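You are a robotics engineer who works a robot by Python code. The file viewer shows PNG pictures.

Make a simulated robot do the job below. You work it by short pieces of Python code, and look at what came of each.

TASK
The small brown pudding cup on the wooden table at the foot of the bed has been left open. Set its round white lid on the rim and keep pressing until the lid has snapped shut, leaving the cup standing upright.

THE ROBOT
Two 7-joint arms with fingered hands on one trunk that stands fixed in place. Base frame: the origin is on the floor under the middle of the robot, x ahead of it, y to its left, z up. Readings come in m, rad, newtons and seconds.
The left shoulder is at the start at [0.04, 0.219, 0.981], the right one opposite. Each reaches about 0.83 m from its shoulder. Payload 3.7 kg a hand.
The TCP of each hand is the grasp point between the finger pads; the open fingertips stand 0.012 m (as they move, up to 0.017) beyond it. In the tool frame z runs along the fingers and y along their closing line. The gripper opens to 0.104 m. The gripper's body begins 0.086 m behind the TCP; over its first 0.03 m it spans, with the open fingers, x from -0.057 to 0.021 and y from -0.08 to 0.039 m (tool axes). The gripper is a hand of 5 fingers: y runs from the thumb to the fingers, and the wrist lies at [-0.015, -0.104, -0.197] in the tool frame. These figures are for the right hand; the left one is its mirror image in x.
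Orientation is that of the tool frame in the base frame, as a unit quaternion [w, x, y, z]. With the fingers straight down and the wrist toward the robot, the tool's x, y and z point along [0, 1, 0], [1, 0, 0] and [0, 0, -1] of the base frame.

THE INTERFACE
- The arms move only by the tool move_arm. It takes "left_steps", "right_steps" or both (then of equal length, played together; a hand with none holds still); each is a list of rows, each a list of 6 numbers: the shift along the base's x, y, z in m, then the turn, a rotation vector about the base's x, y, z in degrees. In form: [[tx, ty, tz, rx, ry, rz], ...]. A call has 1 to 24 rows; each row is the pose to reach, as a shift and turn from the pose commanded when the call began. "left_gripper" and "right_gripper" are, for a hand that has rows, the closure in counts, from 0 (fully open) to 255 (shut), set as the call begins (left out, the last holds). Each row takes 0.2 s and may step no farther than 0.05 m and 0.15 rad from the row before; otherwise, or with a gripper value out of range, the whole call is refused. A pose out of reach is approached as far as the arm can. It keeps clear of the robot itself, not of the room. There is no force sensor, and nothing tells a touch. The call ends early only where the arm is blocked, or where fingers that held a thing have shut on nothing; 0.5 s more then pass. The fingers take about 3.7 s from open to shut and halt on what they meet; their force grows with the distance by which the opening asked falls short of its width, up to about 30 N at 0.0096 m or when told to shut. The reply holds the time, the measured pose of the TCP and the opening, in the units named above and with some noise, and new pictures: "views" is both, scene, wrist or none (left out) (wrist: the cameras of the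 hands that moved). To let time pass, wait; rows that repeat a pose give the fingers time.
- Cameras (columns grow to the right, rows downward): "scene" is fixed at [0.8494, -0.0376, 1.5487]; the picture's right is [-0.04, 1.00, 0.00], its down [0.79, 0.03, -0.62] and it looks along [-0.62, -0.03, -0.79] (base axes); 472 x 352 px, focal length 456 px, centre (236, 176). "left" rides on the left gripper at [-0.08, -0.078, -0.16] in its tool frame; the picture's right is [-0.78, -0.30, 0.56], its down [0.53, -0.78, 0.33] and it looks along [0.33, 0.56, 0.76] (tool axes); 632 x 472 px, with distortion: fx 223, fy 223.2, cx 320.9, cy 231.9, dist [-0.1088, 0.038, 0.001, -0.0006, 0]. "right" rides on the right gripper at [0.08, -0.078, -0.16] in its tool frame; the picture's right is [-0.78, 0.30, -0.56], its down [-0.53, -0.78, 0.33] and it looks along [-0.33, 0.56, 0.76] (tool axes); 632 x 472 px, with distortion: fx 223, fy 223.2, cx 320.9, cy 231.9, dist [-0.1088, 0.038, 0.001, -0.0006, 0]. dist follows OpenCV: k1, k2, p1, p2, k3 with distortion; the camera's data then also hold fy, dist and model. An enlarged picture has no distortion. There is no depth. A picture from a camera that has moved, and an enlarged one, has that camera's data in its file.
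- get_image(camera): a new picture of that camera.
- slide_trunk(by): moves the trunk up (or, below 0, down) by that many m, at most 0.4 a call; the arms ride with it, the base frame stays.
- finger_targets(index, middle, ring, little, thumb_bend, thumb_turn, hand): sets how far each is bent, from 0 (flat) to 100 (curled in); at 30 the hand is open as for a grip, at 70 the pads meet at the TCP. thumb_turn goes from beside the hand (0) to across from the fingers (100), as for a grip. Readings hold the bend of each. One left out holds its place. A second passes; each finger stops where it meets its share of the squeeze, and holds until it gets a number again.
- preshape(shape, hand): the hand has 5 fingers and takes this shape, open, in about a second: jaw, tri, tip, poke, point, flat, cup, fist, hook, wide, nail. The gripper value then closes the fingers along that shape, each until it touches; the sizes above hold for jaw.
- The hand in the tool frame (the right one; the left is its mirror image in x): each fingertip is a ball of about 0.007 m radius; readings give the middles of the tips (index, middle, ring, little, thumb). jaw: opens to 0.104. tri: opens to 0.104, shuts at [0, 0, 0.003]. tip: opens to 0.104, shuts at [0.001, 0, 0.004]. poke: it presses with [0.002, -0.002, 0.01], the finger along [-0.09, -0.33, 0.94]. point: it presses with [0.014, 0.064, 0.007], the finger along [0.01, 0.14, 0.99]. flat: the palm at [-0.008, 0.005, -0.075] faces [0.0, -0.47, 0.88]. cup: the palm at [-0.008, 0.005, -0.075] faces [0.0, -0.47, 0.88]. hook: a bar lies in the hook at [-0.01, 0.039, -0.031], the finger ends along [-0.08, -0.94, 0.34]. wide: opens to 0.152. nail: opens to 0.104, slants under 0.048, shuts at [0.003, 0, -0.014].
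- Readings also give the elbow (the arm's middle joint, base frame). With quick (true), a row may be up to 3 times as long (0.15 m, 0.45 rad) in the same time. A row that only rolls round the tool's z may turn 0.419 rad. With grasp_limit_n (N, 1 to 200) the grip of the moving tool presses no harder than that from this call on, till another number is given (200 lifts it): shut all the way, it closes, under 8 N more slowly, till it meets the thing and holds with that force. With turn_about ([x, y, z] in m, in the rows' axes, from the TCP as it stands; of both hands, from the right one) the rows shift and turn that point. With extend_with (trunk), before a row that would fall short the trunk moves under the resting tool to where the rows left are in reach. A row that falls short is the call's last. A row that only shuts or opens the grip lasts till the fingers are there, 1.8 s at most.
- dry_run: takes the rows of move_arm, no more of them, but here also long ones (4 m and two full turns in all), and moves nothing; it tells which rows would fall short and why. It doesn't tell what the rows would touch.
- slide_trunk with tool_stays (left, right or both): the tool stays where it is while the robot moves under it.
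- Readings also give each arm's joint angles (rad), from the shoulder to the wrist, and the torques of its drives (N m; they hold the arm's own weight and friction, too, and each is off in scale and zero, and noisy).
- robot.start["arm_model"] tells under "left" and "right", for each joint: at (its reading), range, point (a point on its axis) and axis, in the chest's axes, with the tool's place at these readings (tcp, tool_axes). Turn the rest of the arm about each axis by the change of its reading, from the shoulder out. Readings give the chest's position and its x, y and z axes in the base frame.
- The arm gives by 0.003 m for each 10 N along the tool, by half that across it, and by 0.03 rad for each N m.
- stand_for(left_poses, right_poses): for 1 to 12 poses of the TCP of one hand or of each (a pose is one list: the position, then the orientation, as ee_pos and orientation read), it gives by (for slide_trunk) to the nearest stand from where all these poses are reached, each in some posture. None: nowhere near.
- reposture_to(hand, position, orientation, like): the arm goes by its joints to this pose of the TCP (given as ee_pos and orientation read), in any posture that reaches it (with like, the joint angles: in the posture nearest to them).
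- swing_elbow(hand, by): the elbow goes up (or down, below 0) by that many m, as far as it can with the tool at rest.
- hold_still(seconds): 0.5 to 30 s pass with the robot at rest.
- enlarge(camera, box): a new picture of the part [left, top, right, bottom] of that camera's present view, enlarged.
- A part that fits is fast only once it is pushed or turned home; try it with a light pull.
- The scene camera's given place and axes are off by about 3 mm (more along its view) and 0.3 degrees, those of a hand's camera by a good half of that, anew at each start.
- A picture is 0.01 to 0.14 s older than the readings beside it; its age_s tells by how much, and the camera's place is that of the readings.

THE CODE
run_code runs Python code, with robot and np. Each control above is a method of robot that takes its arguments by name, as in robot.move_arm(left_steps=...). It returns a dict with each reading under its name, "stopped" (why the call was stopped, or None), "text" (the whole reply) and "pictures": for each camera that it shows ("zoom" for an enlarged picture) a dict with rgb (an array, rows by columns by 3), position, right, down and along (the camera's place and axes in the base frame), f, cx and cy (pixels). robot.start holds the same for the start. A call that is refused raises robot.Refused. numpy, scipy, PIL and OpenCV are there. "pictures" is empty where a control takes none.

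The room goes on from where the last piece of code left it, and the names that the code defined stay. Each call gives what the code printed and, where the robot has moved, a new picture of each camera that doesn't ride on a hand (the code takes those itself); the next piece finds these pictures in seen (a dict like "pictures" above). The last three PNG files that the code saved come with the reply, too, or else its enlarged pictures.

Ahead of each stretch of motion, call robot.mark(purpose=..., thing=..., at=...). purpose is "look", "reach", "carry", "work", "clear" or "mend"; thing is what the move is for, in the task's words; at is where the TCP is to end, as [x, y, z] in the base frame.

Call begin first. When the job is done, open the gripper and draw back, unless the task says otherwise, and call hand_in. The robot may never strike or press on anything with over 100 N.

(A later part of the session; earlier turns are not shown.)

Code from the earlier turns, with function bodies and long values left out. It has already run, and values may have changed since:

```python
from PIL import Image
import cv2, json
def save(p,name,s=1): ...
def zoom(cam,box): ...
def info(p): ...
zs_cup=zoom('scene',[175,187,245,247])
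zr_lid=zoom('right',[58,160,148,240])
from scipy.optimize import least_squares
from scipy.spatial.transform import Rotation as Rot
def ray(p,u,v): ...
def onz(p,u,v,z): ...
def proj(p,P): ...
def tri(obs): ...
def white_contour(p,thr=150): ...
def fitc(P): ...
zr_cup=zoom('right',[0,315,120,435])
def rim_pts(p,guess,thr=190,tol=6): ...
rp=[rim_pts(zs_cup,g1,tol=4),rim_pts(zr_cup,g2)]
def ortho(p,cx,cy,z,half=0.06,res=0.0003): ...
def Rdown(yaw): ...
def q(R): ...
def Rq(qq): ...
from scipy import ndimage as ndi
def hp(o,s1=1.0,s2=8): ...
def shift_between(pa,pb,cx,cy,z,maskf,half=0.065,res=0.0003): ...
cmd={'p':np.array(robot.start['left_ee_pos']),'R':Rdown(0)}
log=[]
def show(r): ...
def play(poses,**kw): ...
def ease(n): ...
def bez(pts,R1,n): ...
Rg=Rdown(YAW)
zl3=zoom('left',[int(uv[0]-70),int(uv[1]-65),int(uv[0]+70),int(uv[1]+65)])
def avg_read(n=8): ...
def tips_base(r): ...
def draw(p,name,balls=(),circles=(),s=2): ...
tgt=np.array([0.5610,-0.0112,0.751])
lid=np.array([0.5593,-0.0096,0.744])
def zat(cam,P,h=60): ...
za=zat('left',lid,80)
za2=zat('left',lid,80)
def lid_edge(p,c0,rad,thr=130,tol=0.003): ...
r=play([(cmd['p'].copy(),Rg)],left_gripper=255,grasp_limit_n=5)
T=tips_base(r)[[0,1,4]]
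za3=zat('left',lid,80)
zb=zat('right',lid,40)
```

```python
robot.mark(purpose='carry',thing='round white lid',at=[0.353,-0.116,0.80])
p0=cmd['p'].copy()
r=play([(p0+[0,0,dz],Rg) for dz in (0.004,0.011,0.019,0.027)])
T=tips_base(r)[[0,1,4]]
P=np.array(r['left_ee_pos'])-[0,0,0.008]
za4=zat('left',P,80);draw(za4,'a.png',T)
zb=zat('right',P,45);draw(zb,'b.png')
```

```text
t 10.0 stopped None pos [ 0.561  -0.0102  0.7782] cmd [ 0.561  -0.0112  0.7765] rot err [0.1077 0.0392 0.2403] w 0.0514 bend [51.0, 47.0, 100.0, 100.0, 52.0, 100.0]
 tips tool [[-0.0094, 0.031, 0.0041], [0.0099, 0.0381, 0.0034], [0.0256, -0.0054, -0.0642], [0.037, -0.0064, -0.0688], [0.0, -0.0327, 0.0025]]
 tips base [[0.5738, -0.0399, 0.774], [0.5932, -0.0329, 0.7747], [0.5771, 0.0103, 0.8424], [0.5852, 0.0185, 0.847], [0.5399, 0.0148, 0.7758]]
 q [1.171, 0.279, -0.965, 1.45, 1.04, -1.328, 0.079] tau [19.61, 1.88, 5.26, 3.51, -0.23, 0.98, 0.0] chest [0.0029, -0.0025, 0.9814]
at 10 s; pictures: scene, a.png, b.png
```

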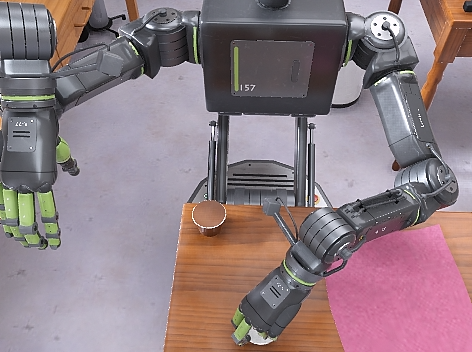

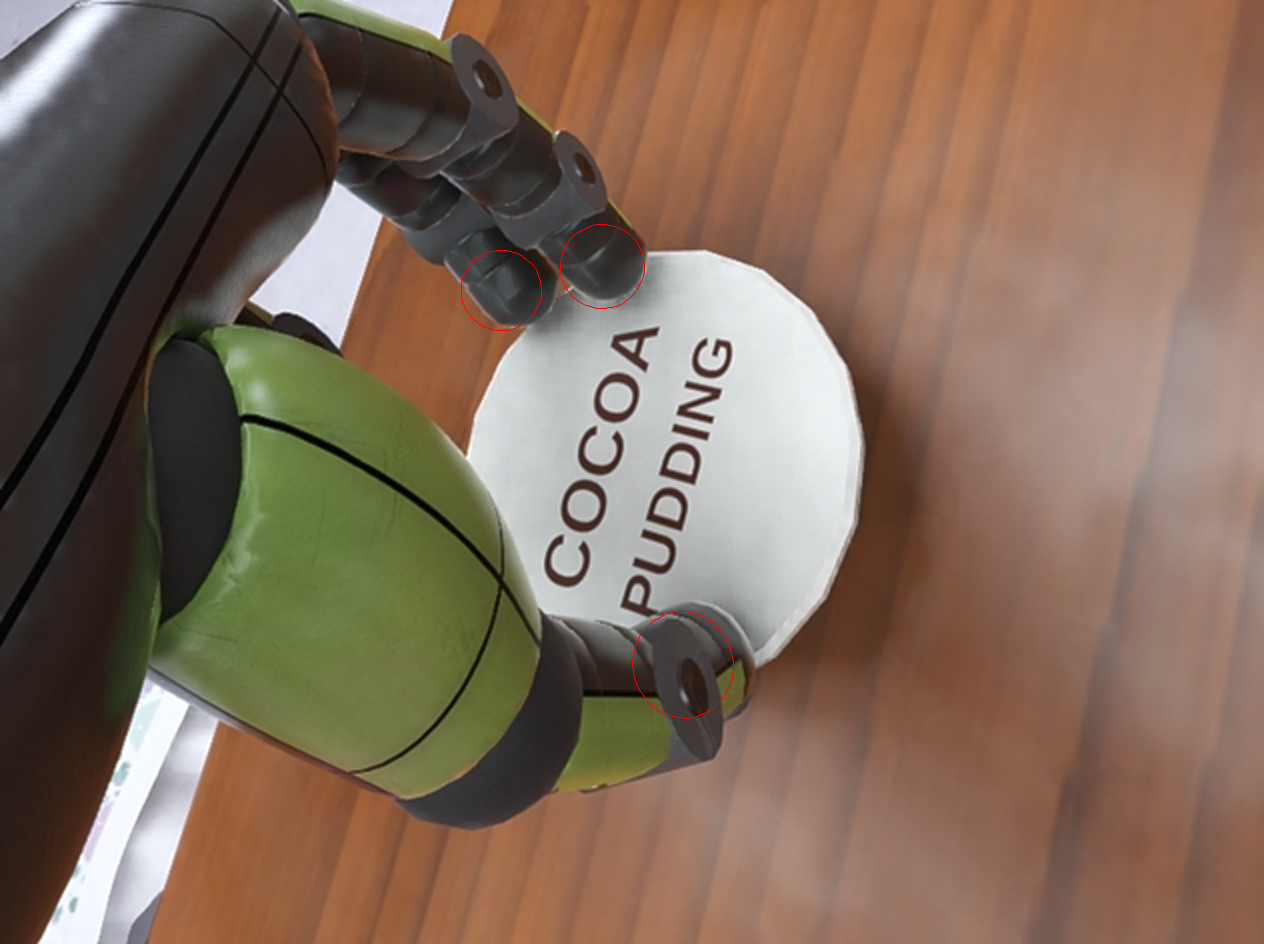

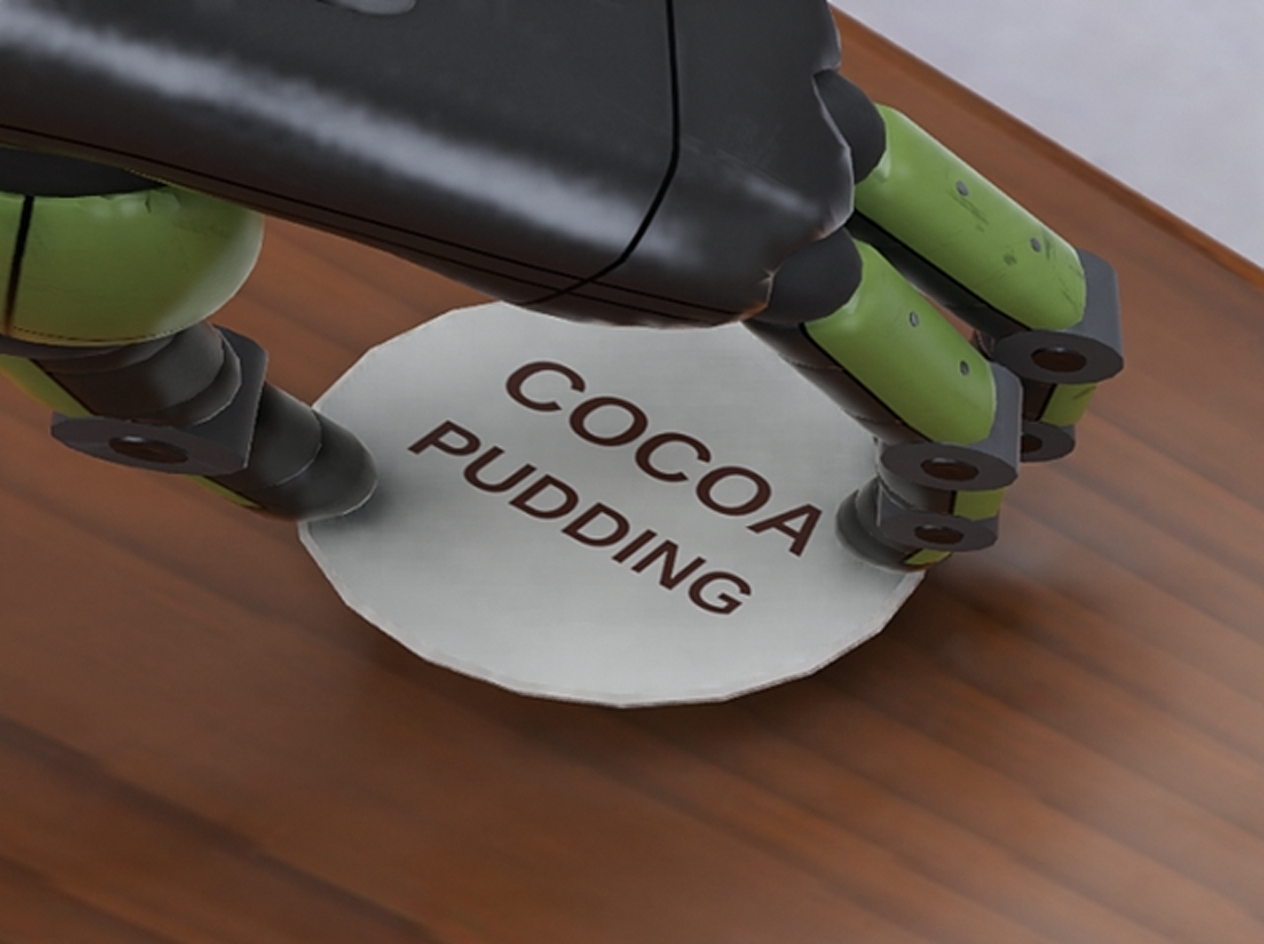

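```python
e,_=lid_edge(zl3,lid,0.0357)
TRES=0.00015
tmpl,_,TX,TY=ortho(zl3,e[0],e[1],0.7452,0.036,TRES);TX=TX-e[0];TY=TY-e[1]
def norm_im(g,s1,s2): 
    g=g.astype(float);return ndi.gaussian_filter(g,s1)/ndi.gaussian_filter(ndi.grey_closing(g,size=(s2,s2)),s2/4)
def lid_pose(p,c0,rv0=(0,0,0),thr=120,use_edge=True):
    g=np.asarray(p['rgb'])[...,1].astype(float)
    ppm=p['f']/((np.array(c0)-p['position'])@p['along'])
    m=(np.asarray(p['rgb']).min(2)>thr).astype('uint8')
    cs_,_=cv2.findContours(m,cv2.RETR_EXTERNAL,cv2.CHAIN_APPROX_NONE)
    uv0=proj(p,c0)
    cs_=[c for c in cs_ if cv2.pointPolygonTest(c,(float(uv0[0]),float(uv0[1])),True)>-0.02*ppm]
    cc=max(cs_,key=cv2.contourArea);vis=np.zeros_like(m);cv2.drawContours(vis,[cc],-1,1,-1);vis=ndi.binary_erosion(vis,iterations=int(0.002*ppm)+1)
    cc=cc[:,0,:].astype(float)+.5;D=ray(p,cc[:,0],cc[:,1])
    x=np.r_[c0,rv0].astype(float)
    def er(x):
        n=Rot.from_rotvec(x[3:]).apply([0,0,1]);c=x[:3]-0.0012*n
        P=p['position']+D*(((c-p['position'])@n)/(D@n))[:,None];return np.linalg.norm(P-c,axis=1)-0.03575
    for sg in (0.002,0.001,0.0005,0.0003):
        A=norm_im(tmpl[...,1],sg/TRES,int(0.004/TRES));B=norm_im(g,sg*ppm,int(0.004*ppm)+2)
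        k=(np.abs(TX)<0.015)&(np.abs(TY)<0.025);k[1::2]=0;k[:,1::2]=0
        L=np.c_[TX[k],TY[k],0*TX[k]];a=A[k]
        uv=proj(p,x[:3]+Rot.from_rotvec(x[3:]).apply(L))-.5
        ok=ndi.map_coordinates(vis.astype(float),[uv[:,1],uv[:,0]],order=0)>0.5;L=L[ok];a=a[ok]
        ke=np.abs(er(x))<max(2*sg,0.0008)
        def f(x):
            uv=proj(p,x[:3]+Rot.from_rotvec(x[3:]).apply(L))-.5
            r1=ndi.map_coordinates(B,[uv[:,1],uv[:,0]],order=1)-a
            return np.r_[r1,er(x)[ke]*300*use_edge]
        s=least_squares(f,x,x_scale=[.001]*3+[.03]*3,diff_step=None,loss='soft_l1',f_scale=0.08,jac=lambda x:np.stack([(f(x+d)-f(x-d))/(2*d.sum()) for d in np.diag([3e-5]*3+[1e-3]*3)],1));x=s.x
    return x,np.std(s.fun),len(a),ke.sum()
def in_tool(x,r):
    R=Rq(r['left_orientation']);return R.inv().apply(x[:3]-np.array(r['left_ee_pos'])),R.inv().apply(Rot.from_rotvec(x[3:]).apply([0,0,1]))
x,*s=lid_pose(za3,[0.5595,-0.0098,0.745]);print('on table',x[:3],np.degrees(x[3:]),s,in_tool(x,log[-2][1]))
x,*s=lid_pose(za4,[0.561,-0.011,0.768]);print('held',x[:3],np.degrees(x[3:]),s,in_tool(x,r))
za5=zat('left',P,80);draw(za5,'a.png',T)
x5,*s=lid_pose(za5,x[:3],x[3:]);print('held now',x5[:3],np.degrees(x5[3:]),s,in_tool(x5,r))
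xr,*s=lid_pose(zb,x[:3]+[0.0014,-0.0026,0],x[3:],thr=100);print('right',xr[:3],np.degrees(xr[3:]),s)
xr0,*s=lid_pose(zr_lid,[0.5607,-0.0122,0.745],thr=100);print('right0',xr0[:3],np.degrees(xr0[3:]),s)
```

```text
on table [ 0.5597 -0.0093  0.7459] [ 0.1655 -0.0635 -0.3528] [np.float64(0.02536277913992514), 16337, np.int64(382)] (array([0.0015, 0.0003, 0.0064]), array([-0.0008,  0.0022, -1.    ]))
held [ 0.5604 -0.0108  0.7681] [ 1.8779 -1.5367 -0.6024] [np.float64(0.024875860567466764), 14963, np.int64(348)] (array([-0.0009,  0.0001,  0.0101]), array([-0.041 ,  0.0056, -0.9991]))
held now [ 0.5604 -0.0108  0.7681] [ 1.8771 -1.5316 -0.6026] [np.float64(0.02471672750026402), 14907, np.int64(349)] (array([-0.0009,  0.0001,  0.0101]), array([-0.0409,  0.0056, -0.9991]))
right [ 0.5627 -0.0116  0.7653] [ 1.7196 -1.3468 -0.5944] [np.float64(0.0311454842517929), 16126, np.int64(437)]
right0 [ 0.5615 -0.0106  0.7421] [-0.0638  0.1389  0.0681] [np.float64(0.02441019833484902), 16700, np.int64(838)]
at 10 s; pictures: a.png
```

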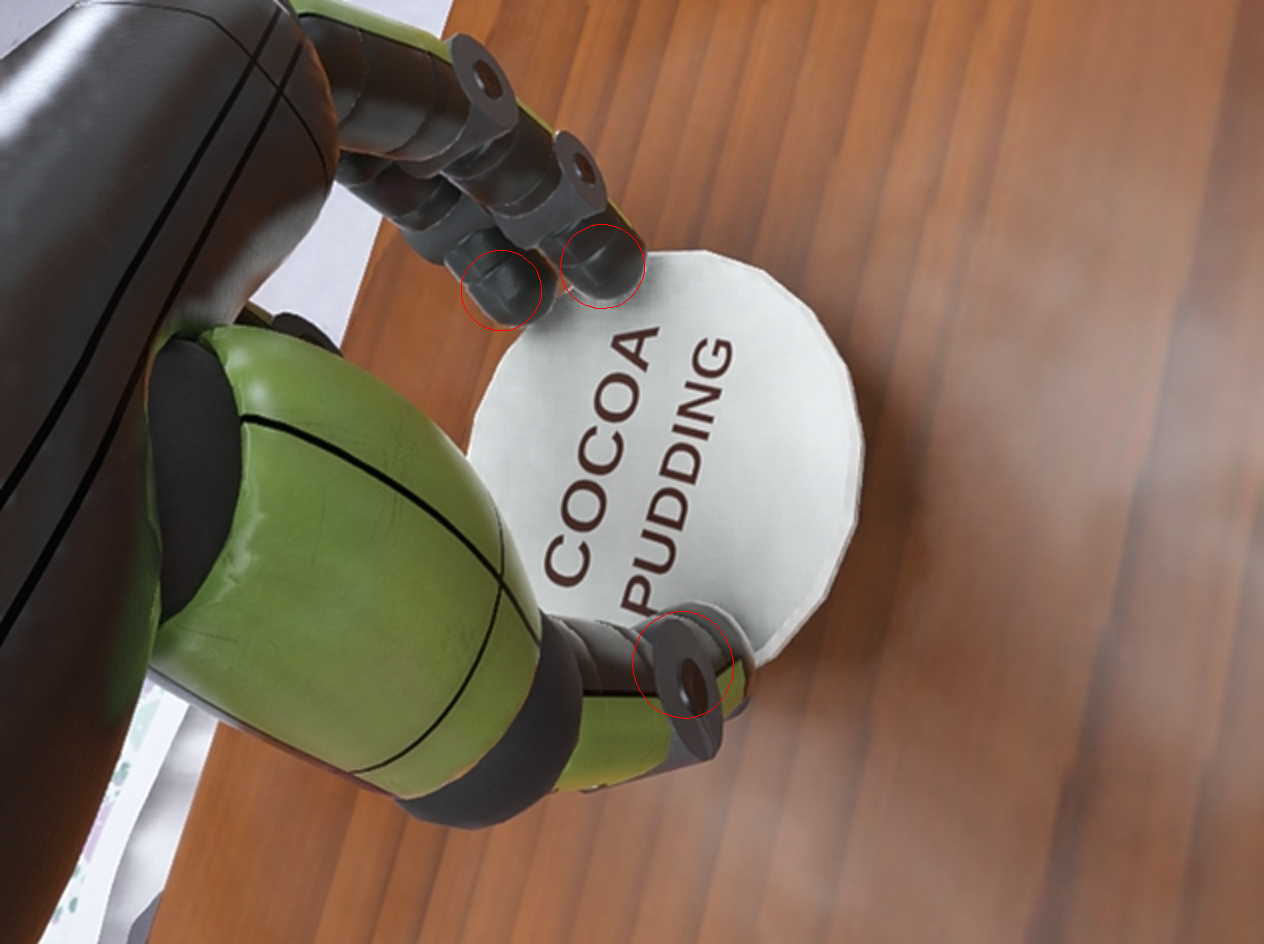

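```python
Rl=Rot.from_rotvec(np.radians([-1.8,1.5,0]))*Rg
robot.mark(purpose='carry',thing='round white lid',at=[0.352,-0.117,0.806])
r=play(bez([[0.545,-0.02,0.825],[0.46,-0.062,0.84],[0.385,-0.100,0.829]],Rl,12))
P=np.array(r['left_ee_pos'])-[0,0,0.010]
za6=zat('left',P+[-0.015,-0.008,-0.015],90);draw(za6,'a.png',circles=[([0.352,-0.117,0.791],0.033)])
x6,*s=lid_pose(za6,P);print('held',x6[:3],np.degrees(x6[3:]),s,in_tool(x6,r))
zb6=zoom('right',[0,285,150,435]);draw(zb6,'b.png')
```

```text
t 12.9 stopped None pos [ 0.3821 -0.0988  0.8276] cmd [ 0.385 -0.1    0.829] rot err [ 0.1904  0.2292 -0.2358] w 0.0515 bend [52.0, 47.0, 100.0, 100.0, 52.0, 100.0]
 tips tool [[-0.0094, 0.031, 0.0041], [0.0099, 0.0381, 0.0034], [0.0256, -0.0054, -0.0642], [0.037, -0.0064, -0.0688], [0.0, -0.0327, 0.0025]]
 tips base [[0.3946, -0.1287, 0.824], [0.414, -0.1219, 0.8239], [0.4003, -0.0765, 0.8907], [0.4085, -0.0683, 0.8948], [0.3611, -0.0737, 0.825]]
 q [1.206, 0.155, -1.054, 1.979, 0.96, -1.602, 0.686] tau [16.46, 1.43, 5.15, 2.52, -0.54, 0.78, 0.09] chest [0.0023, -0.0016, 0.9807]
held [ 0.382  -0.0975  0.8186] [-0.085   0.1495 -0.93  ] [np.float64(0.03349962200313518), 15329, np.int64(301)] (array([ 0.0011, -0.0011,  0.009 ]), array([-0.0382,  0.0027, -0.9993]))
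at 13 s; pictures: scene, a.png, b.png
```

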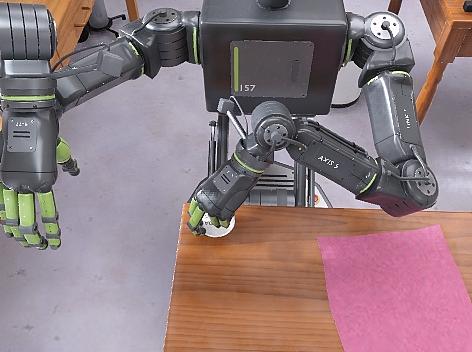

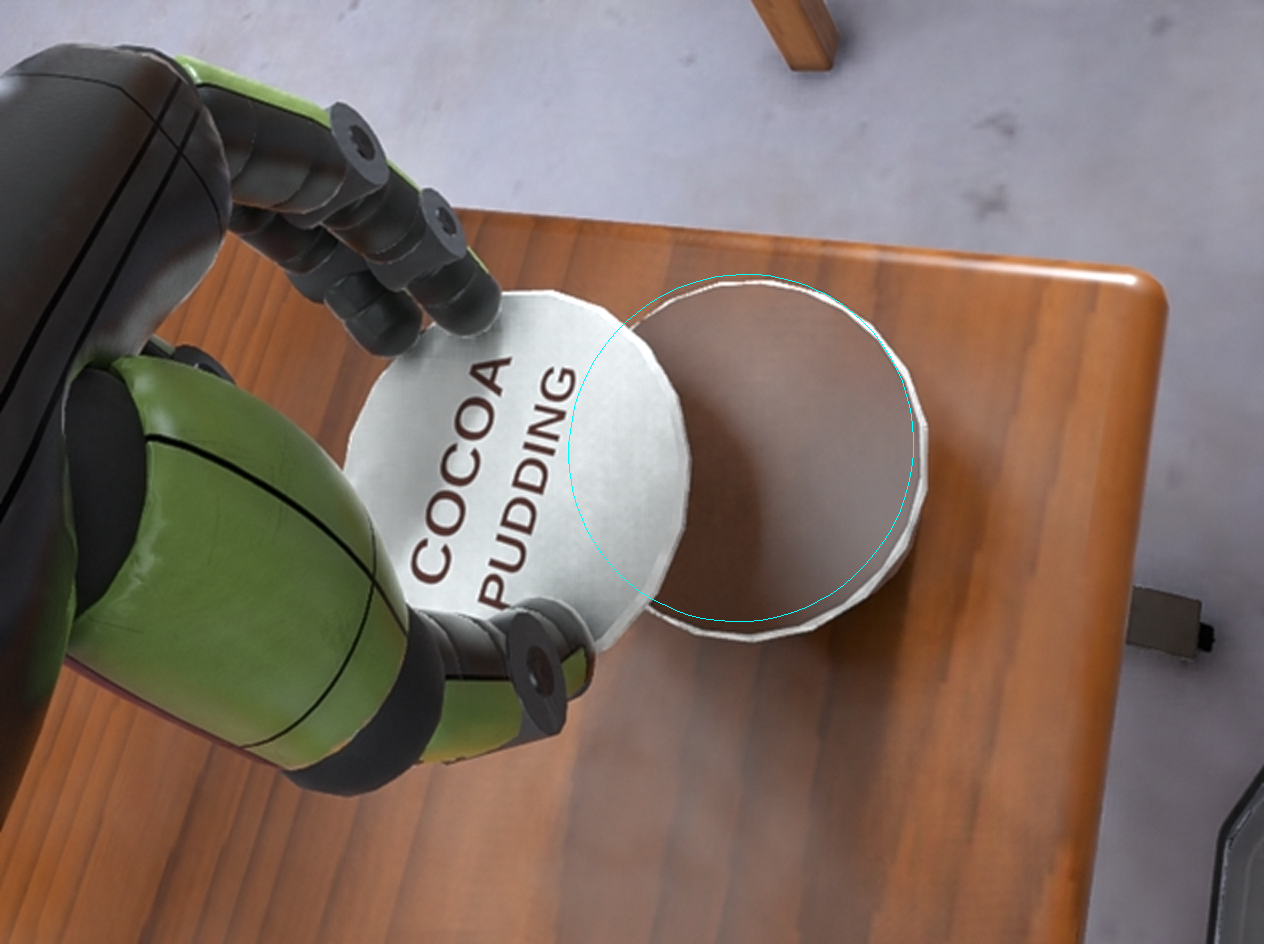

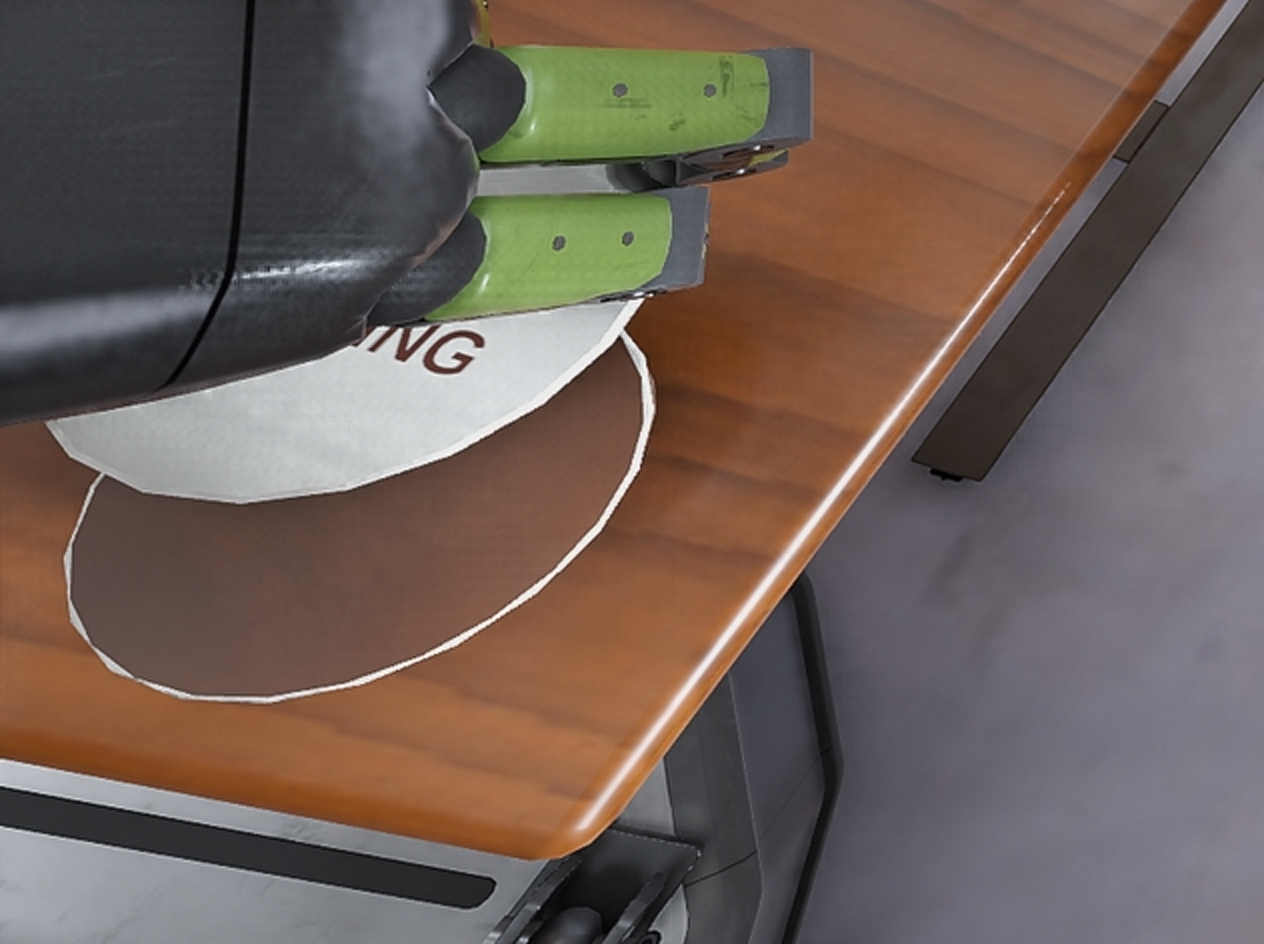

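```python
def in_cam(x,p): return np.array([p['right'],p['down'],p['along']])@(x[:3]-p['position'])
print(in_cam(x5,za5),in_cam(x6,za6))
def rim_fit(p,c0,rad=0.0333,thr=170,excl=None,tol=0.003):
    im=np.asarray(p['rgb']).astype(int);v,u=np.nonzero(im.min(2)>thr)
    if excl is not None:
        Q=onz(p,u+.5,v+.5,excl[2]);k=np.hypot(Q[:,0]-excl[0],Q[:,1]-excl[1])>0.0385;u=u[k];v=v[k]
    P=onz(p,u+.5,v+.5,c0[2]);cx,cy,rr=c0[0],c0[1],rad
    for t in (tol,0.002,0.0015,0.0015):
        k=np.abs(np.hypot(P[:,0]-cx,P[:,1]-cy)-rr)<t;cx,cy,rr,s=fitc(P[k])
    return np.array([cx,cy,rr,s]),np.c_[u[k],v[k]]+.5
e6,pts6=rim_fit(za6,[0.351,-0.1148,0.791],excl=x6)
for z in (0.786,0.789,0.792,0.795):
    print(z,np.array(fitc(onz(za6,pts6[:,0],pts6[:,1],z))),[np.round(fitc(onz(p,c[:,0]+.5,c[:,1]+.5,z)),4) for p,c in zip((zs_cup,zr_cup),rp)])
zw=zat('left',[0.35,-0.11,0.76],75)
os_=[ortho(p,0.345,-0.11,0.7407,0.075,0.0003)[0] for p in (zw,zs_cup,zr_cup)]
Image.fromarray(np.clip(np.hstack(os_),0,255).astype('uint8')).save('a.png')
print(za6['position'],zw['position'])
```

```text
[0.0089 0.0401 0.199 ] [0.0089 0.04   0.1991]
0.786 [ 0.3521 -0.1158  0.0342  0.0003] [array([ 0.3482, -0.1126,  0.0334,  0.0004]), array([ 0.3527, -0.1174,  0.0335,  0.0003])]
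0.789 [ 0.351  -0.1154  0.0337  0.0003] [array([ 0.3502, -0.1123,  0.0332,  0.0004]), array([ 0.3533, -0.1181,  0.0333,  0.0003])]
0.792 [ 0.3499 -0.1149  0.0332  0.0003] [array([ 0.3521, -0.112 ,  0.0331,  0.0004]), array([ 0.3538, -0.1187,  0.033 ,  0.0003])]
0.795 [ 0.3487 -0.1145  0.0327  0.0003] [array([ 0.3541, -0.1117,  0.033 ,  0.0004]), array([ 0.3544, -0.1194,  0.0328,  0.0003])]
[ 0.276  -0.0853  0.9916] [ 0.276  -0.0853  0.9916]
at 13 s; pictures: a.png
```

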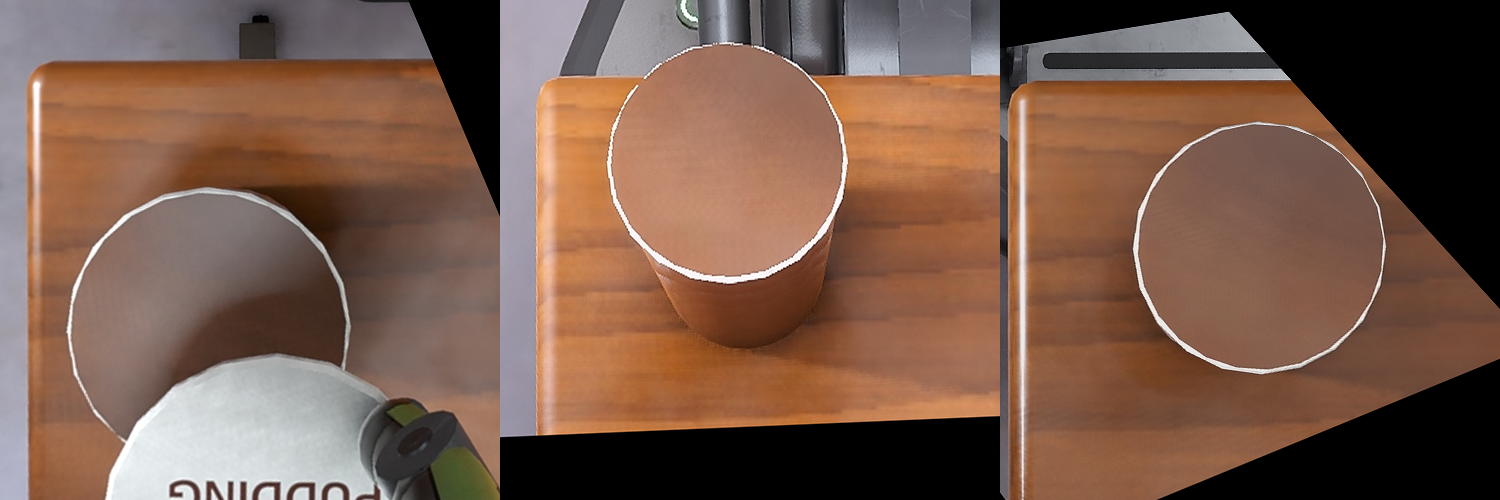

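```python
cup=np.array([0.3499,-0.1149,0.792])
d=np.array([cup[0]-x6[0],cup[1]-x6[1],-0.0155]);tgt=cmd['p']+d
r=play(bez([[tgt[0]+0.004,tgt[1]+0.002,cmd['p'][2]-0.003],tgt],Rl,6))
def measure(name='a.png',h=70):
    P=np.array(r['left_ee_pos'])-[0,0,0.010]
    z=zat('left',P+[-0.005,0,0],h)
    x,*s=lid_pose(z,P);print('lid',x[:3],np.degrees(x[3:]),s,'cam',in_cam(x,z),z['position'])
    draw(z,name)
    return z,x
za7,x7=measure()
zb7=zoom('right',[0,315,120,435]);draw(zb7,'b.png')
zc7=zoom('scene',[175,187,245,247]);draw(zc7,'c.png')
```

```text
t 14.3 stopped None pos [ 0.3509 -0.1154  0.8143] cmd [ 0.3529 -0.1174  0.8135] rot err [ 0.1904  0.2292 -0.2358] w 0.0515 bend [52.0, 47.0, 100.0, 100.0, 52.0, 100.0]
 tips tool [[-0.0094, 0.031, 0.0041], [0.0099, 0.0381, 0.0034], [0.0256, -0.0054, -0.0642], [0.037, -0.0064, -0.0688], [0.0, -0.0327, 0.0025]]
 tips base [[0.3634, -0.1453, 0.8107], [0.3828, -0.1385, 0.8106], [0.3691, -0.0931, 0.8774], [0.3773, -0.0849, 0.8815], [0.3299, -0.0903, 0.8117]]
 q [1.178, 0.103, -1.114, 2.039, 0.892, -1.63, 0.784] tau [14.75, 1.4, 5.17, 2.11, -0.81, 0.92, 0.14] chest [0.0023, -0.0018, 0.9807]
lid [ 0.3515 -0.1152  0.805 ] [-0.0495  0.0663 -1.1082] [np.float64(0.028832234492476436), 14405, np.int64(367)] cam [0.0089 0.04   0.1991] [ 0.2454 -0.1029  0.9779]
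at 14 s; pictures: scene, a.png, b.png, c.png
```

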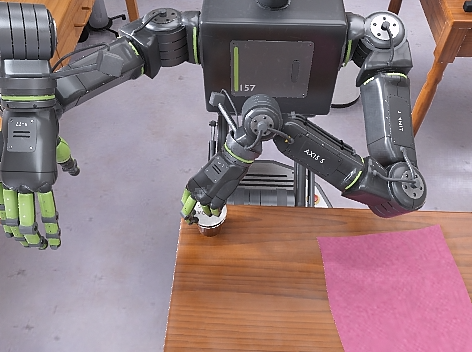

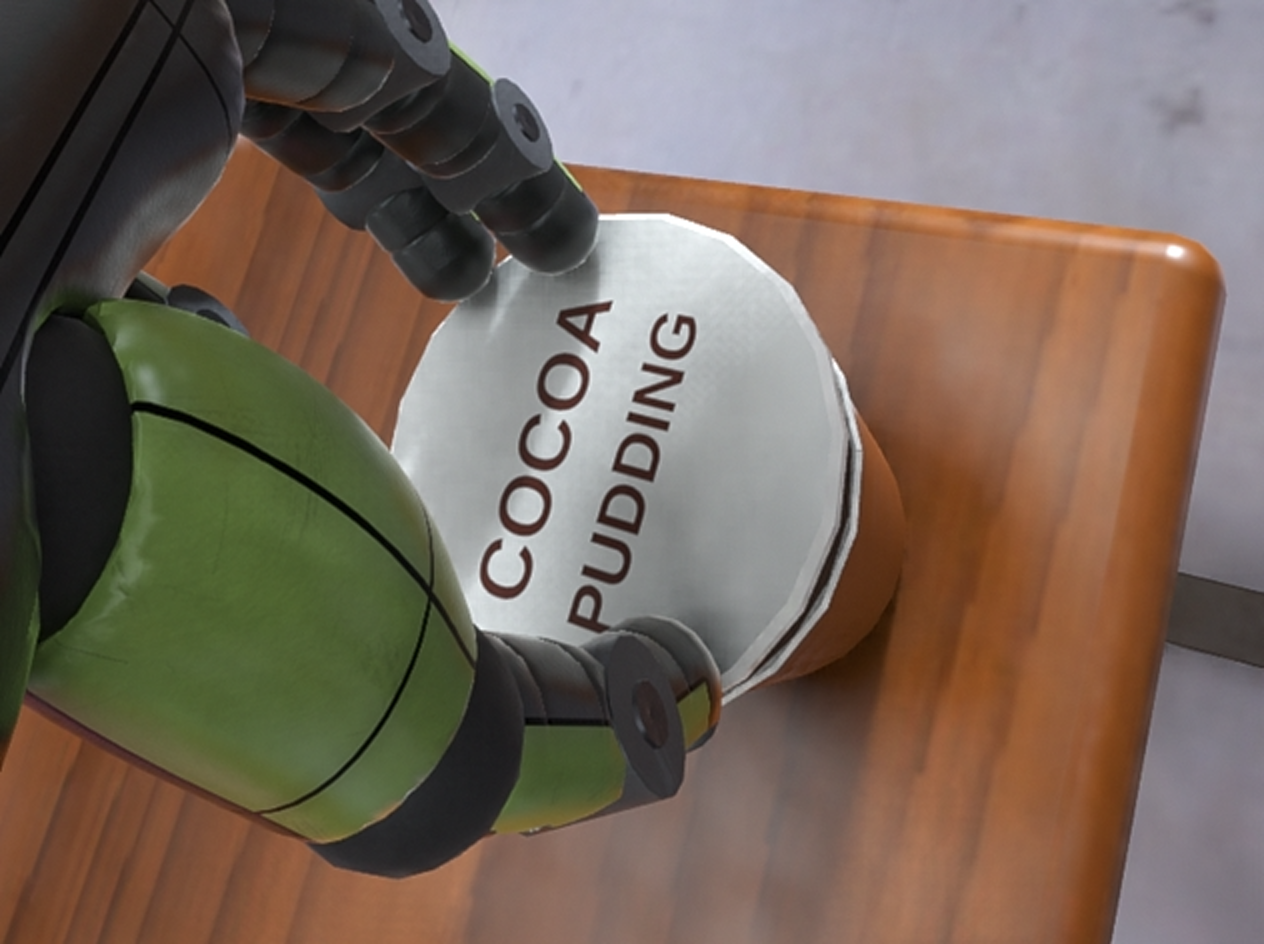

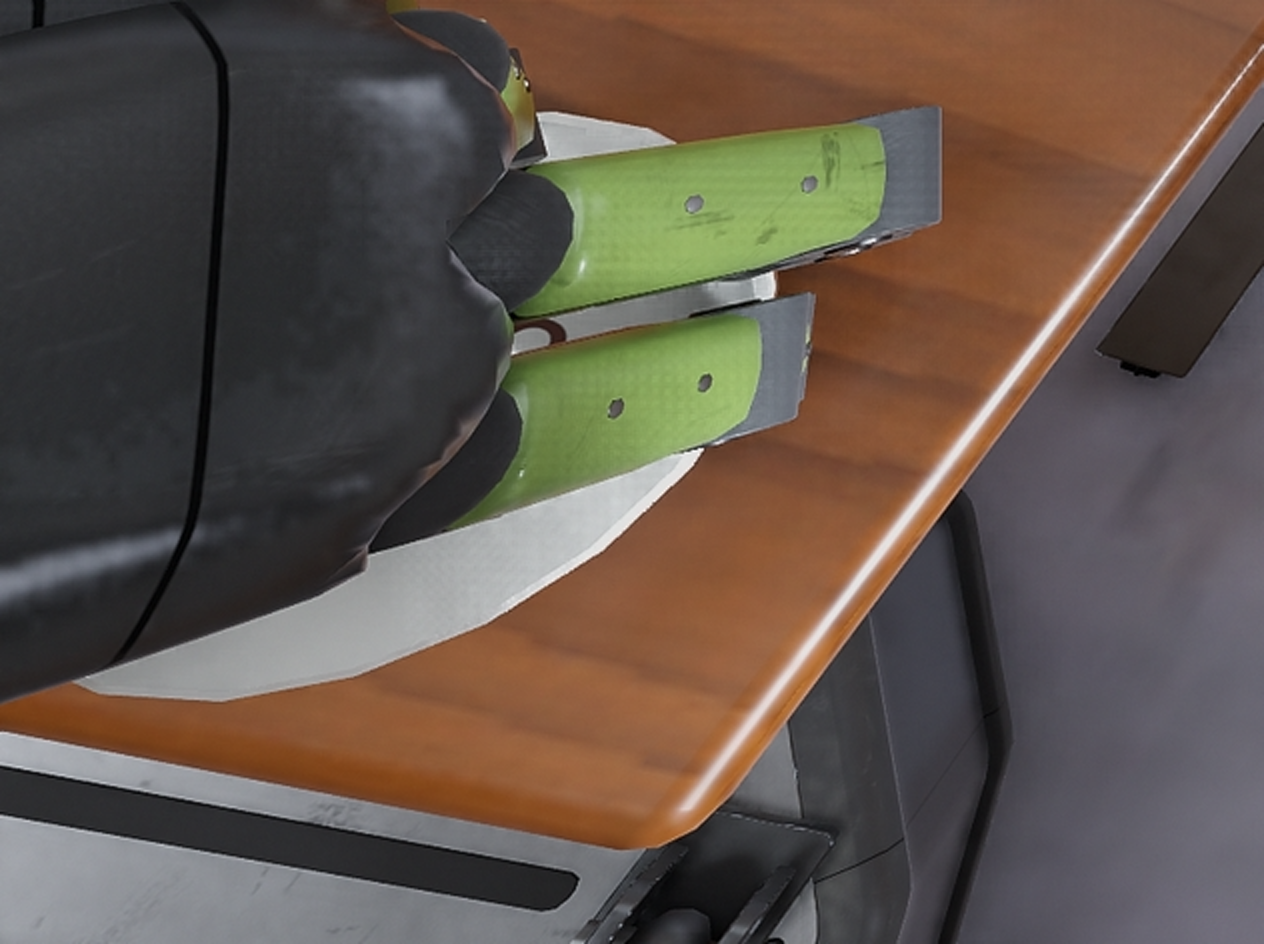

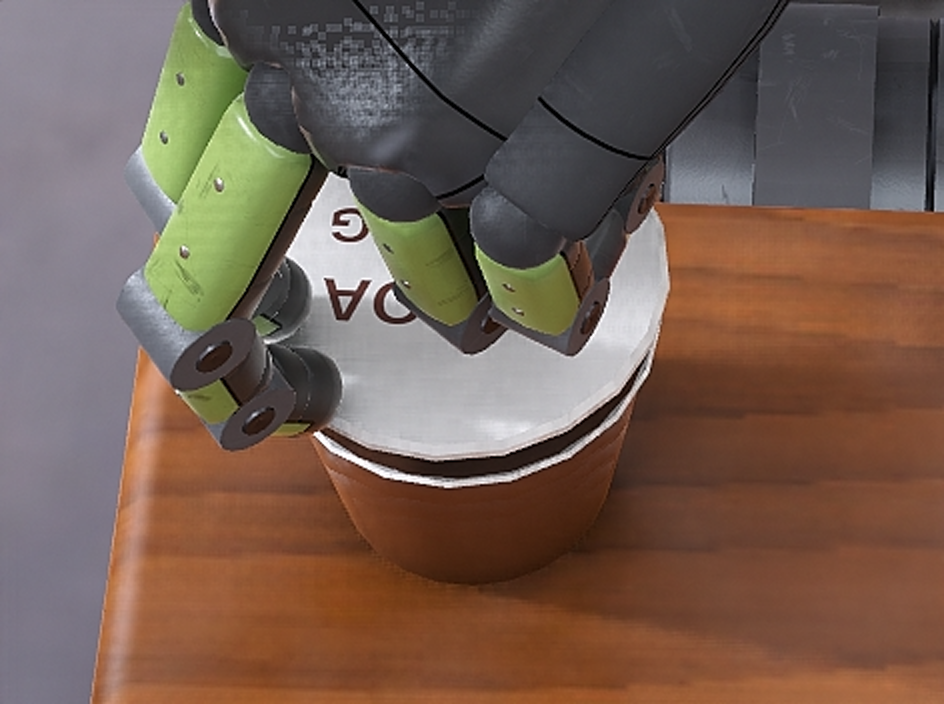

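```python
def fitfix(P,rad,c0):
    s=least_squares(lambda c:np.hypot(P[:,0]-c[0],P[:,1]-c[1])-rad,c0[:2]);return s.x,np.std(s.fun)
sc_l=np.array([[657,205],[667,272],[657,335],[627,392],[573,432],[510,455],[440,460],[370,448],[322,425]])/2
r_l=np.array([[553,112],[648,128],[778,285],[696,462],[600,553],[485,622],[352,677],[222,700],[112,696]])/2
l_rim=np.array([[846,385],[858,455],[856,525],[836,590],[797,640],[745,685]])/2
cl,s=fitfix(onz(za7,l_rim[:,0],l_rim[:,1],0.792),0.0332,cup);print('cup in left',cl,s)
cs_=np.array(fitc(onz(zs_cup,rp[0][:,0]+.5,rp[0][:,1]+.5,0.790)))[:2];cr_=np.array(fitc(onz(zr_cup,rp[1][:,0]+.5,rp[1][:,1]+.5,0.790)))[:2]
print(zr_cup['position'],zb7['position'],zr_cup['along'],zb7['along'])
print('right cam drift',onz(zr_cup,684/2,812/2,0.74),onz(zb7,686/2,811/2,0.74))
for h in (0.008,0.010,0.012,0.014):
    a,s1=fitfix(onz(zc7,sc_l[:,0],sc_l[:,1],0.790+h),0.0360,cup);b,s2=fitfix(onz(zb7,r_l[:,0],r_l[:,1],0.790+h),0.0360,cup)
    c,_=fitfix(onz(za7,l_rim[:,0],l_rim[:,1],x7[2]-0.0012-h),0.0332,cup)
    print(h,'scene',a-cs_,round(s1,4),'right',b-cr_,round(s2,4),'left',x7[:2]-c)
draw(za7,'a.png',circles=[([cl[0],cl[1],0.792],0.0332)])
```

```text
cup in left [ 0.3507 -0.1153] 0.00027585432943027534
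[ 0.4318 -0.2112  1.2021] [ 0.4321 -0.2115  1.2018] [ 0.5557 -0.3322 -0.7621] [ 0.5549 -0.3315 -0.763 ]
right cam drift [ 0.2999 -0.1786  0.74  ] [ 0.2998 -0.1786  0.74  ]
0.008 scene [-0.0018 -0.0004] 0.0004 right [-0.0007  0.0001] 0.0003 left [ 0.0022 -0.0001]
0.01 scene [-0.0005 -0.0002] 0.0004 right [-0.0003 -0.0002] 0.0002 left [0.0015 0.    ]
0.012 scene [ 0.0007 -0.0001] 0.0004 right [ 0.0001 -0.0005] 0.0002 left [0.0007 0.0001]
0.014 scene [0.0019 0.    ] 0.0005 right [ 0.0005 -0.0007] 0.0003 left [-0.      0.0002]
at 14 s; pictures: a.png
```

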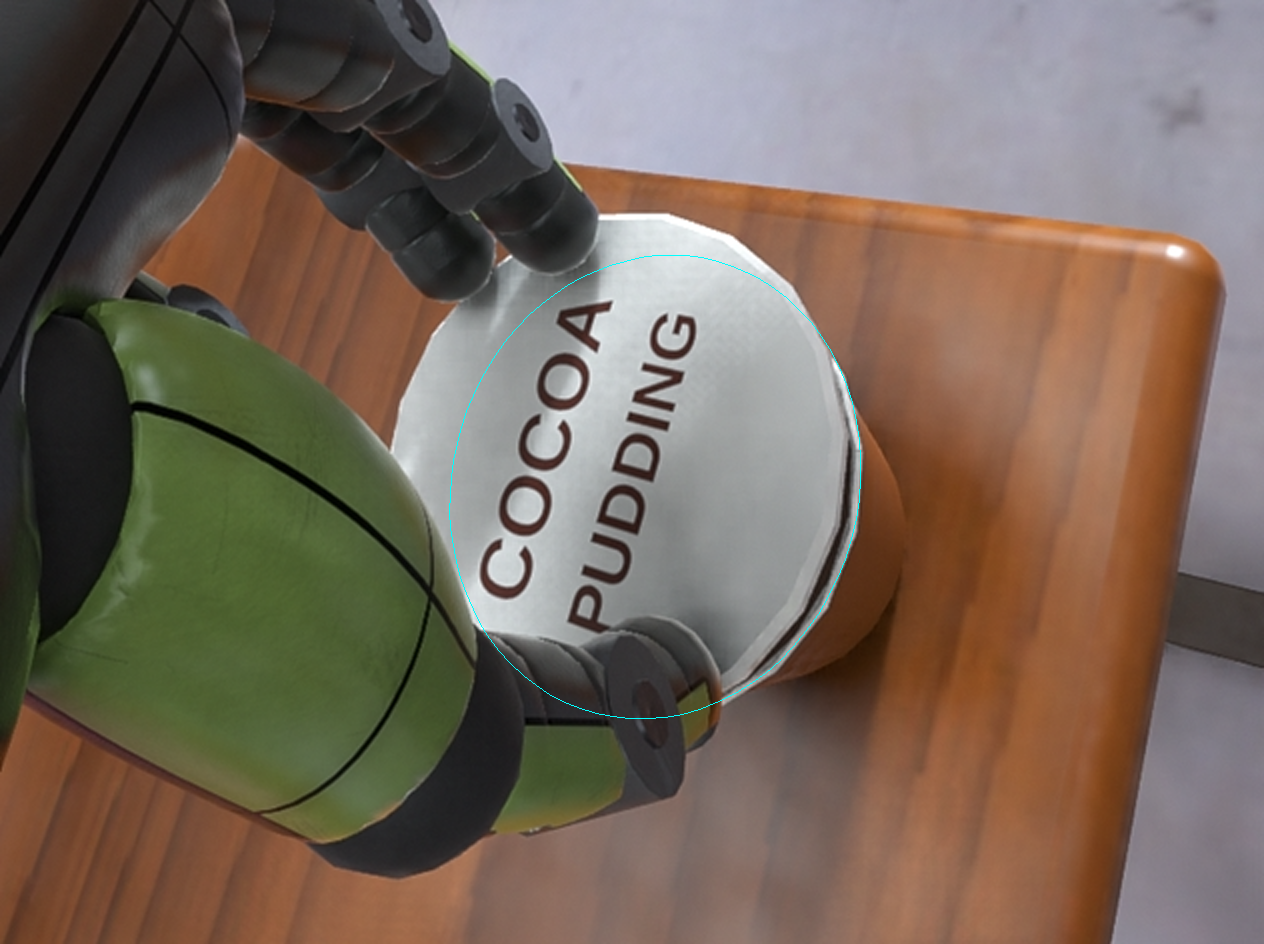

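```python
tgt=cmd['p']+[-0.0005,0.0001,-0.0095]
robot.mark(purpose='carry',thing='round white lid',at=tgt.tolist())
r=play(bez([tgt],Rl,4))
za8,x8=measure()
zc8=zoom('scene',[175,187,245,247]);draw(zc8,'c.png')
```

```text
t 15.2 stopped None pos [ 0.351  -0.1148  0.8066] cmd [ 0.3524 -0.1173  0.804 ] rot err [-0.0621  0.2596 -0.1252] w 0.0514 bend [52.0, 47.0, 100.0, 100.0, 52.0, 100.0]
 tips tool [[-0.0094, 0.031, 0.0041], [0.0099, 0.0381, 0.0034], [0.0256, -0.0054, -0.0642], [0.037, -0.0064, -0.0688], [0.0, -0.0327, 0.0025]]
 tips base [[0.3635, -0.1447, 0.8031], [0.3829, -0.1378, 0.803], [0.3691, -0.0922, 0.8696], [0.3774, -0.084, 0.8737], [0.33, -0.0898, 0.8039]]
 q [1.161, 0.112, -1.126, 2.046, 0.876, -1.616, 0.782] tau [13.24, 0.95, 4.93, 2.25, -0.53, 0.63, 0.04] chest [0.0021, -0.0016, 0.9808]
lid [ 0.3505 -0.115   0.7967] [ 0.0412 -0.1372 -1.0592] [np.float64(0.03079037778820985), 14419, np.int64(405)] cam [0.0088 0.0399 0.1991] [ 0.2441 -0.1025  0.9694]
at 15 s; pictures: scene, a.png, c.png
```

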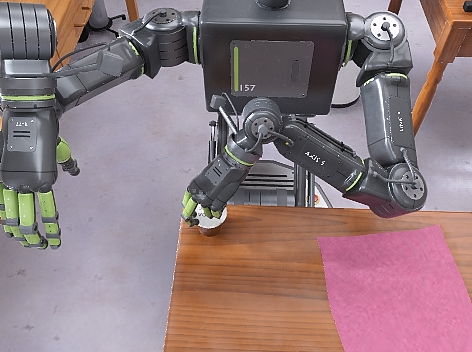

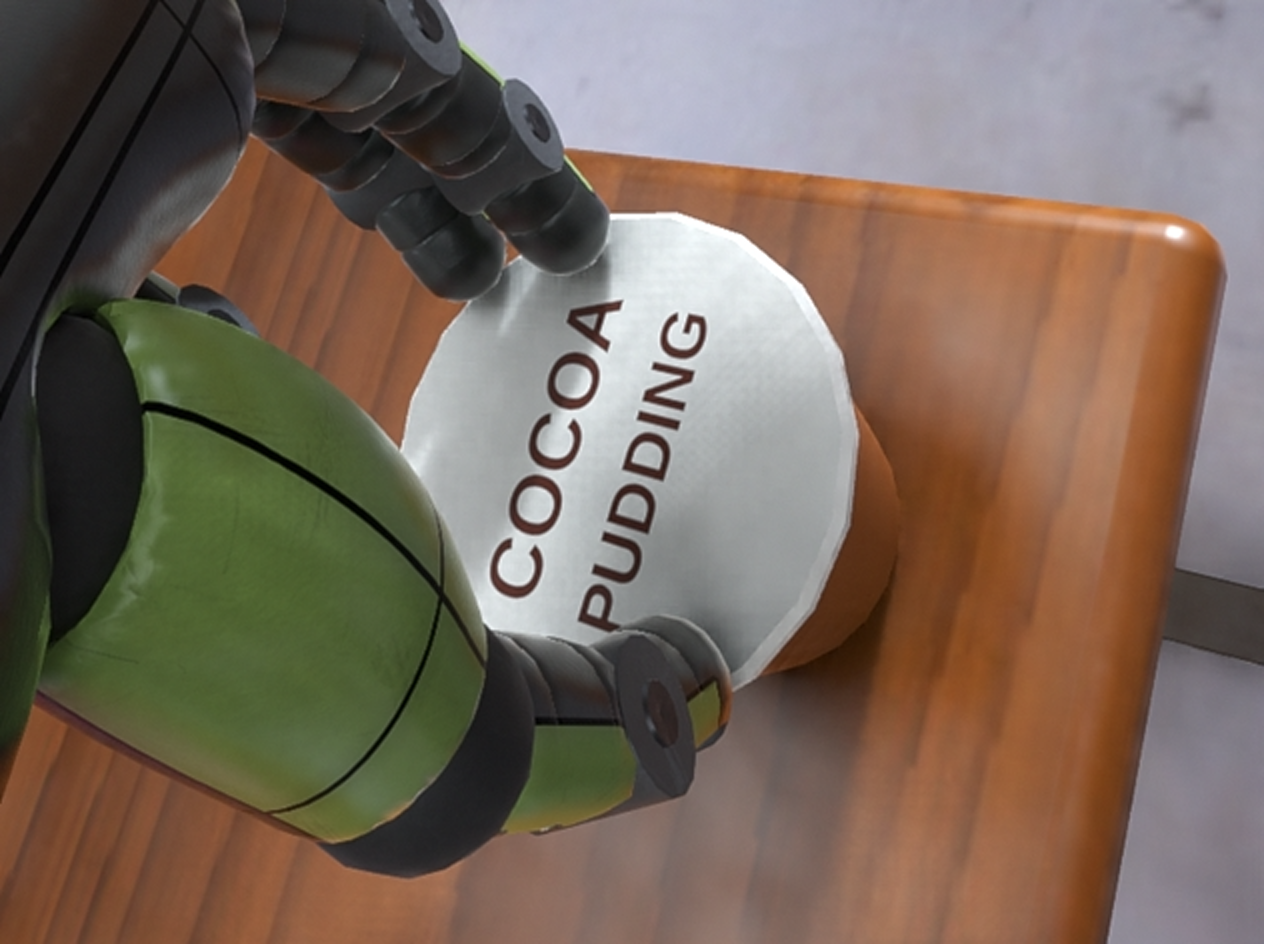

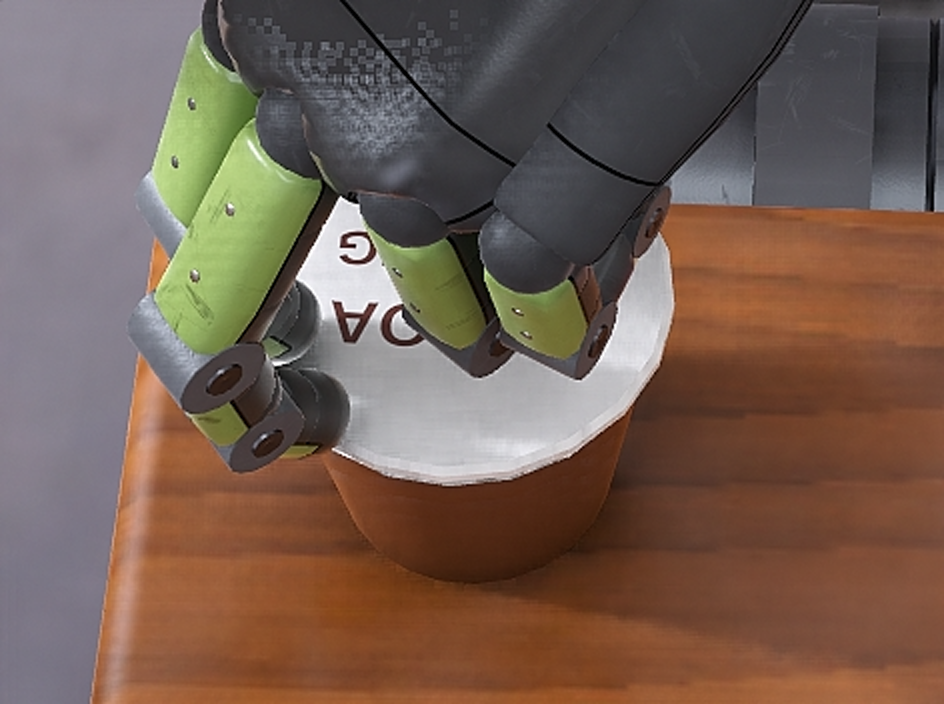

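```python
AM=robot.start['arm_model']['left']
def fk(qq):
    pts=np.array(AM['point']);ax=np.array(AM['axis']);tcp=np.array(AM['tcp'])
    for i in range(7):
        R=Rot.from_rotvec(ax[i]/np.linalg.norm(ax[i])*(qq[i]-AM['at'][i]));o=pts[i].copy()
        if i<6: pts[i+1:]=o+R.apply(pts[i+1:]-o);ax[i+1:]=R.apply(ax[i+1:])
        tcp=o+R.apply(tcp-o)
    return tcp,np.cross(ax,tcp-pts)
r_free=log[-2][1]
def force(r):
    _,J=fk(r['left_joint angles']);dt=np.array(r['left_joint torques'])-np.array(r_free['left_joint torques'])
    return np.linalg.lstsq(J,dt,rcond=None)[0]
def patch_shift(pa,pb,box):
    l,t,rr,b=box;A=np.asarray(pa['rgb'])[...,1].astype('f4');B=np.asarray(pb['rgb'])[...,1].astype('f4');k=8;m=14
    up=lambda I:cv2.resize(I,None,fx=k,fy=k,interpolation=cv2.INTER_CUBIC)
    res=cv2.matchTemplate(up(B[t-m:b+m,l-m:rr+m]),up(A[t:b,l:rr]),cv2.TM_CCOEFF_NORMED);_,mx,_,loc=cv2.minMaxLoc(res)
    return np.array(loc)/k-m,round(mx,3)
print(force(r))
z_touch=cmd['p'][2]+0.001
tgt=cmd['p']+[0,0,-0.006]
robot.mark(purpose='work',thing='round white lid',at=tgt.tolist())
r=play(bez([tgt],Rl,4));print('F',force(r))
za9,x9=measure()
zc9=zoom('scene',[175,187,245,247]);draw(zc9,'c.png')
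print('text',patch_shift(zc8,zc9,(164,145,200,176)),'base',patch_shift(zc8,zc9,(170,262,310,300)))
```

```text
[-1.4099 -0.524  -1.9732]
t 16.2 stopped None pos [ 0.3503 -0.1159  0.805 ] cmd [ 0.3524 -0.1173  0.798 ] rot err [-0.3067 -0.0733 -0.1167] w 0.0514 bend [52.0, 47.0, 100.0, 100.0, 52.0, 100.0]
 tips tool [[-0.009, 0.0298, 0.0026], [0.0099, 0.0381, 0.0034], [0.0256, -0.0054, -0.0642], [0.037, -0.0064, -0.0688], [0.0008, -0.0329, 0.0033]]
 tips base [[0.3624, -0.1446, 0.8031], [0.3822, -0.1389, 0.8016], [0.3681, -0.093, 0.868], [0.3763, -0.0848, 0.8721], [0.3297, -0.0903, 0.8013]]
 q [1.154, 0.113, -1.131, 2.047, 0.864, -1.607, 0.782] tau [9.64, 2.12, 0.28, 1.14, 0.13, -0.19, 0.01] chest [0.0015, -0.0012, 0.9801]
F [ -2.0214  -1.5042 -14.2753]
lid [ 0.3501 -0.1148  0.7959] [ 0.2068 -0.0455 -1.1234] [np.float64(0.03153348218183475), 14479, np.int64(406)] cam [0.0084 0.0401 0.1984] [ 0.243  -0.1018  0.9674]
text (array([-1.  ,  2.75]), 0.992) base (array([-0.125,  0.   ]), 0.993)
at 16 s; pictures: scene, a.png, c.png
```

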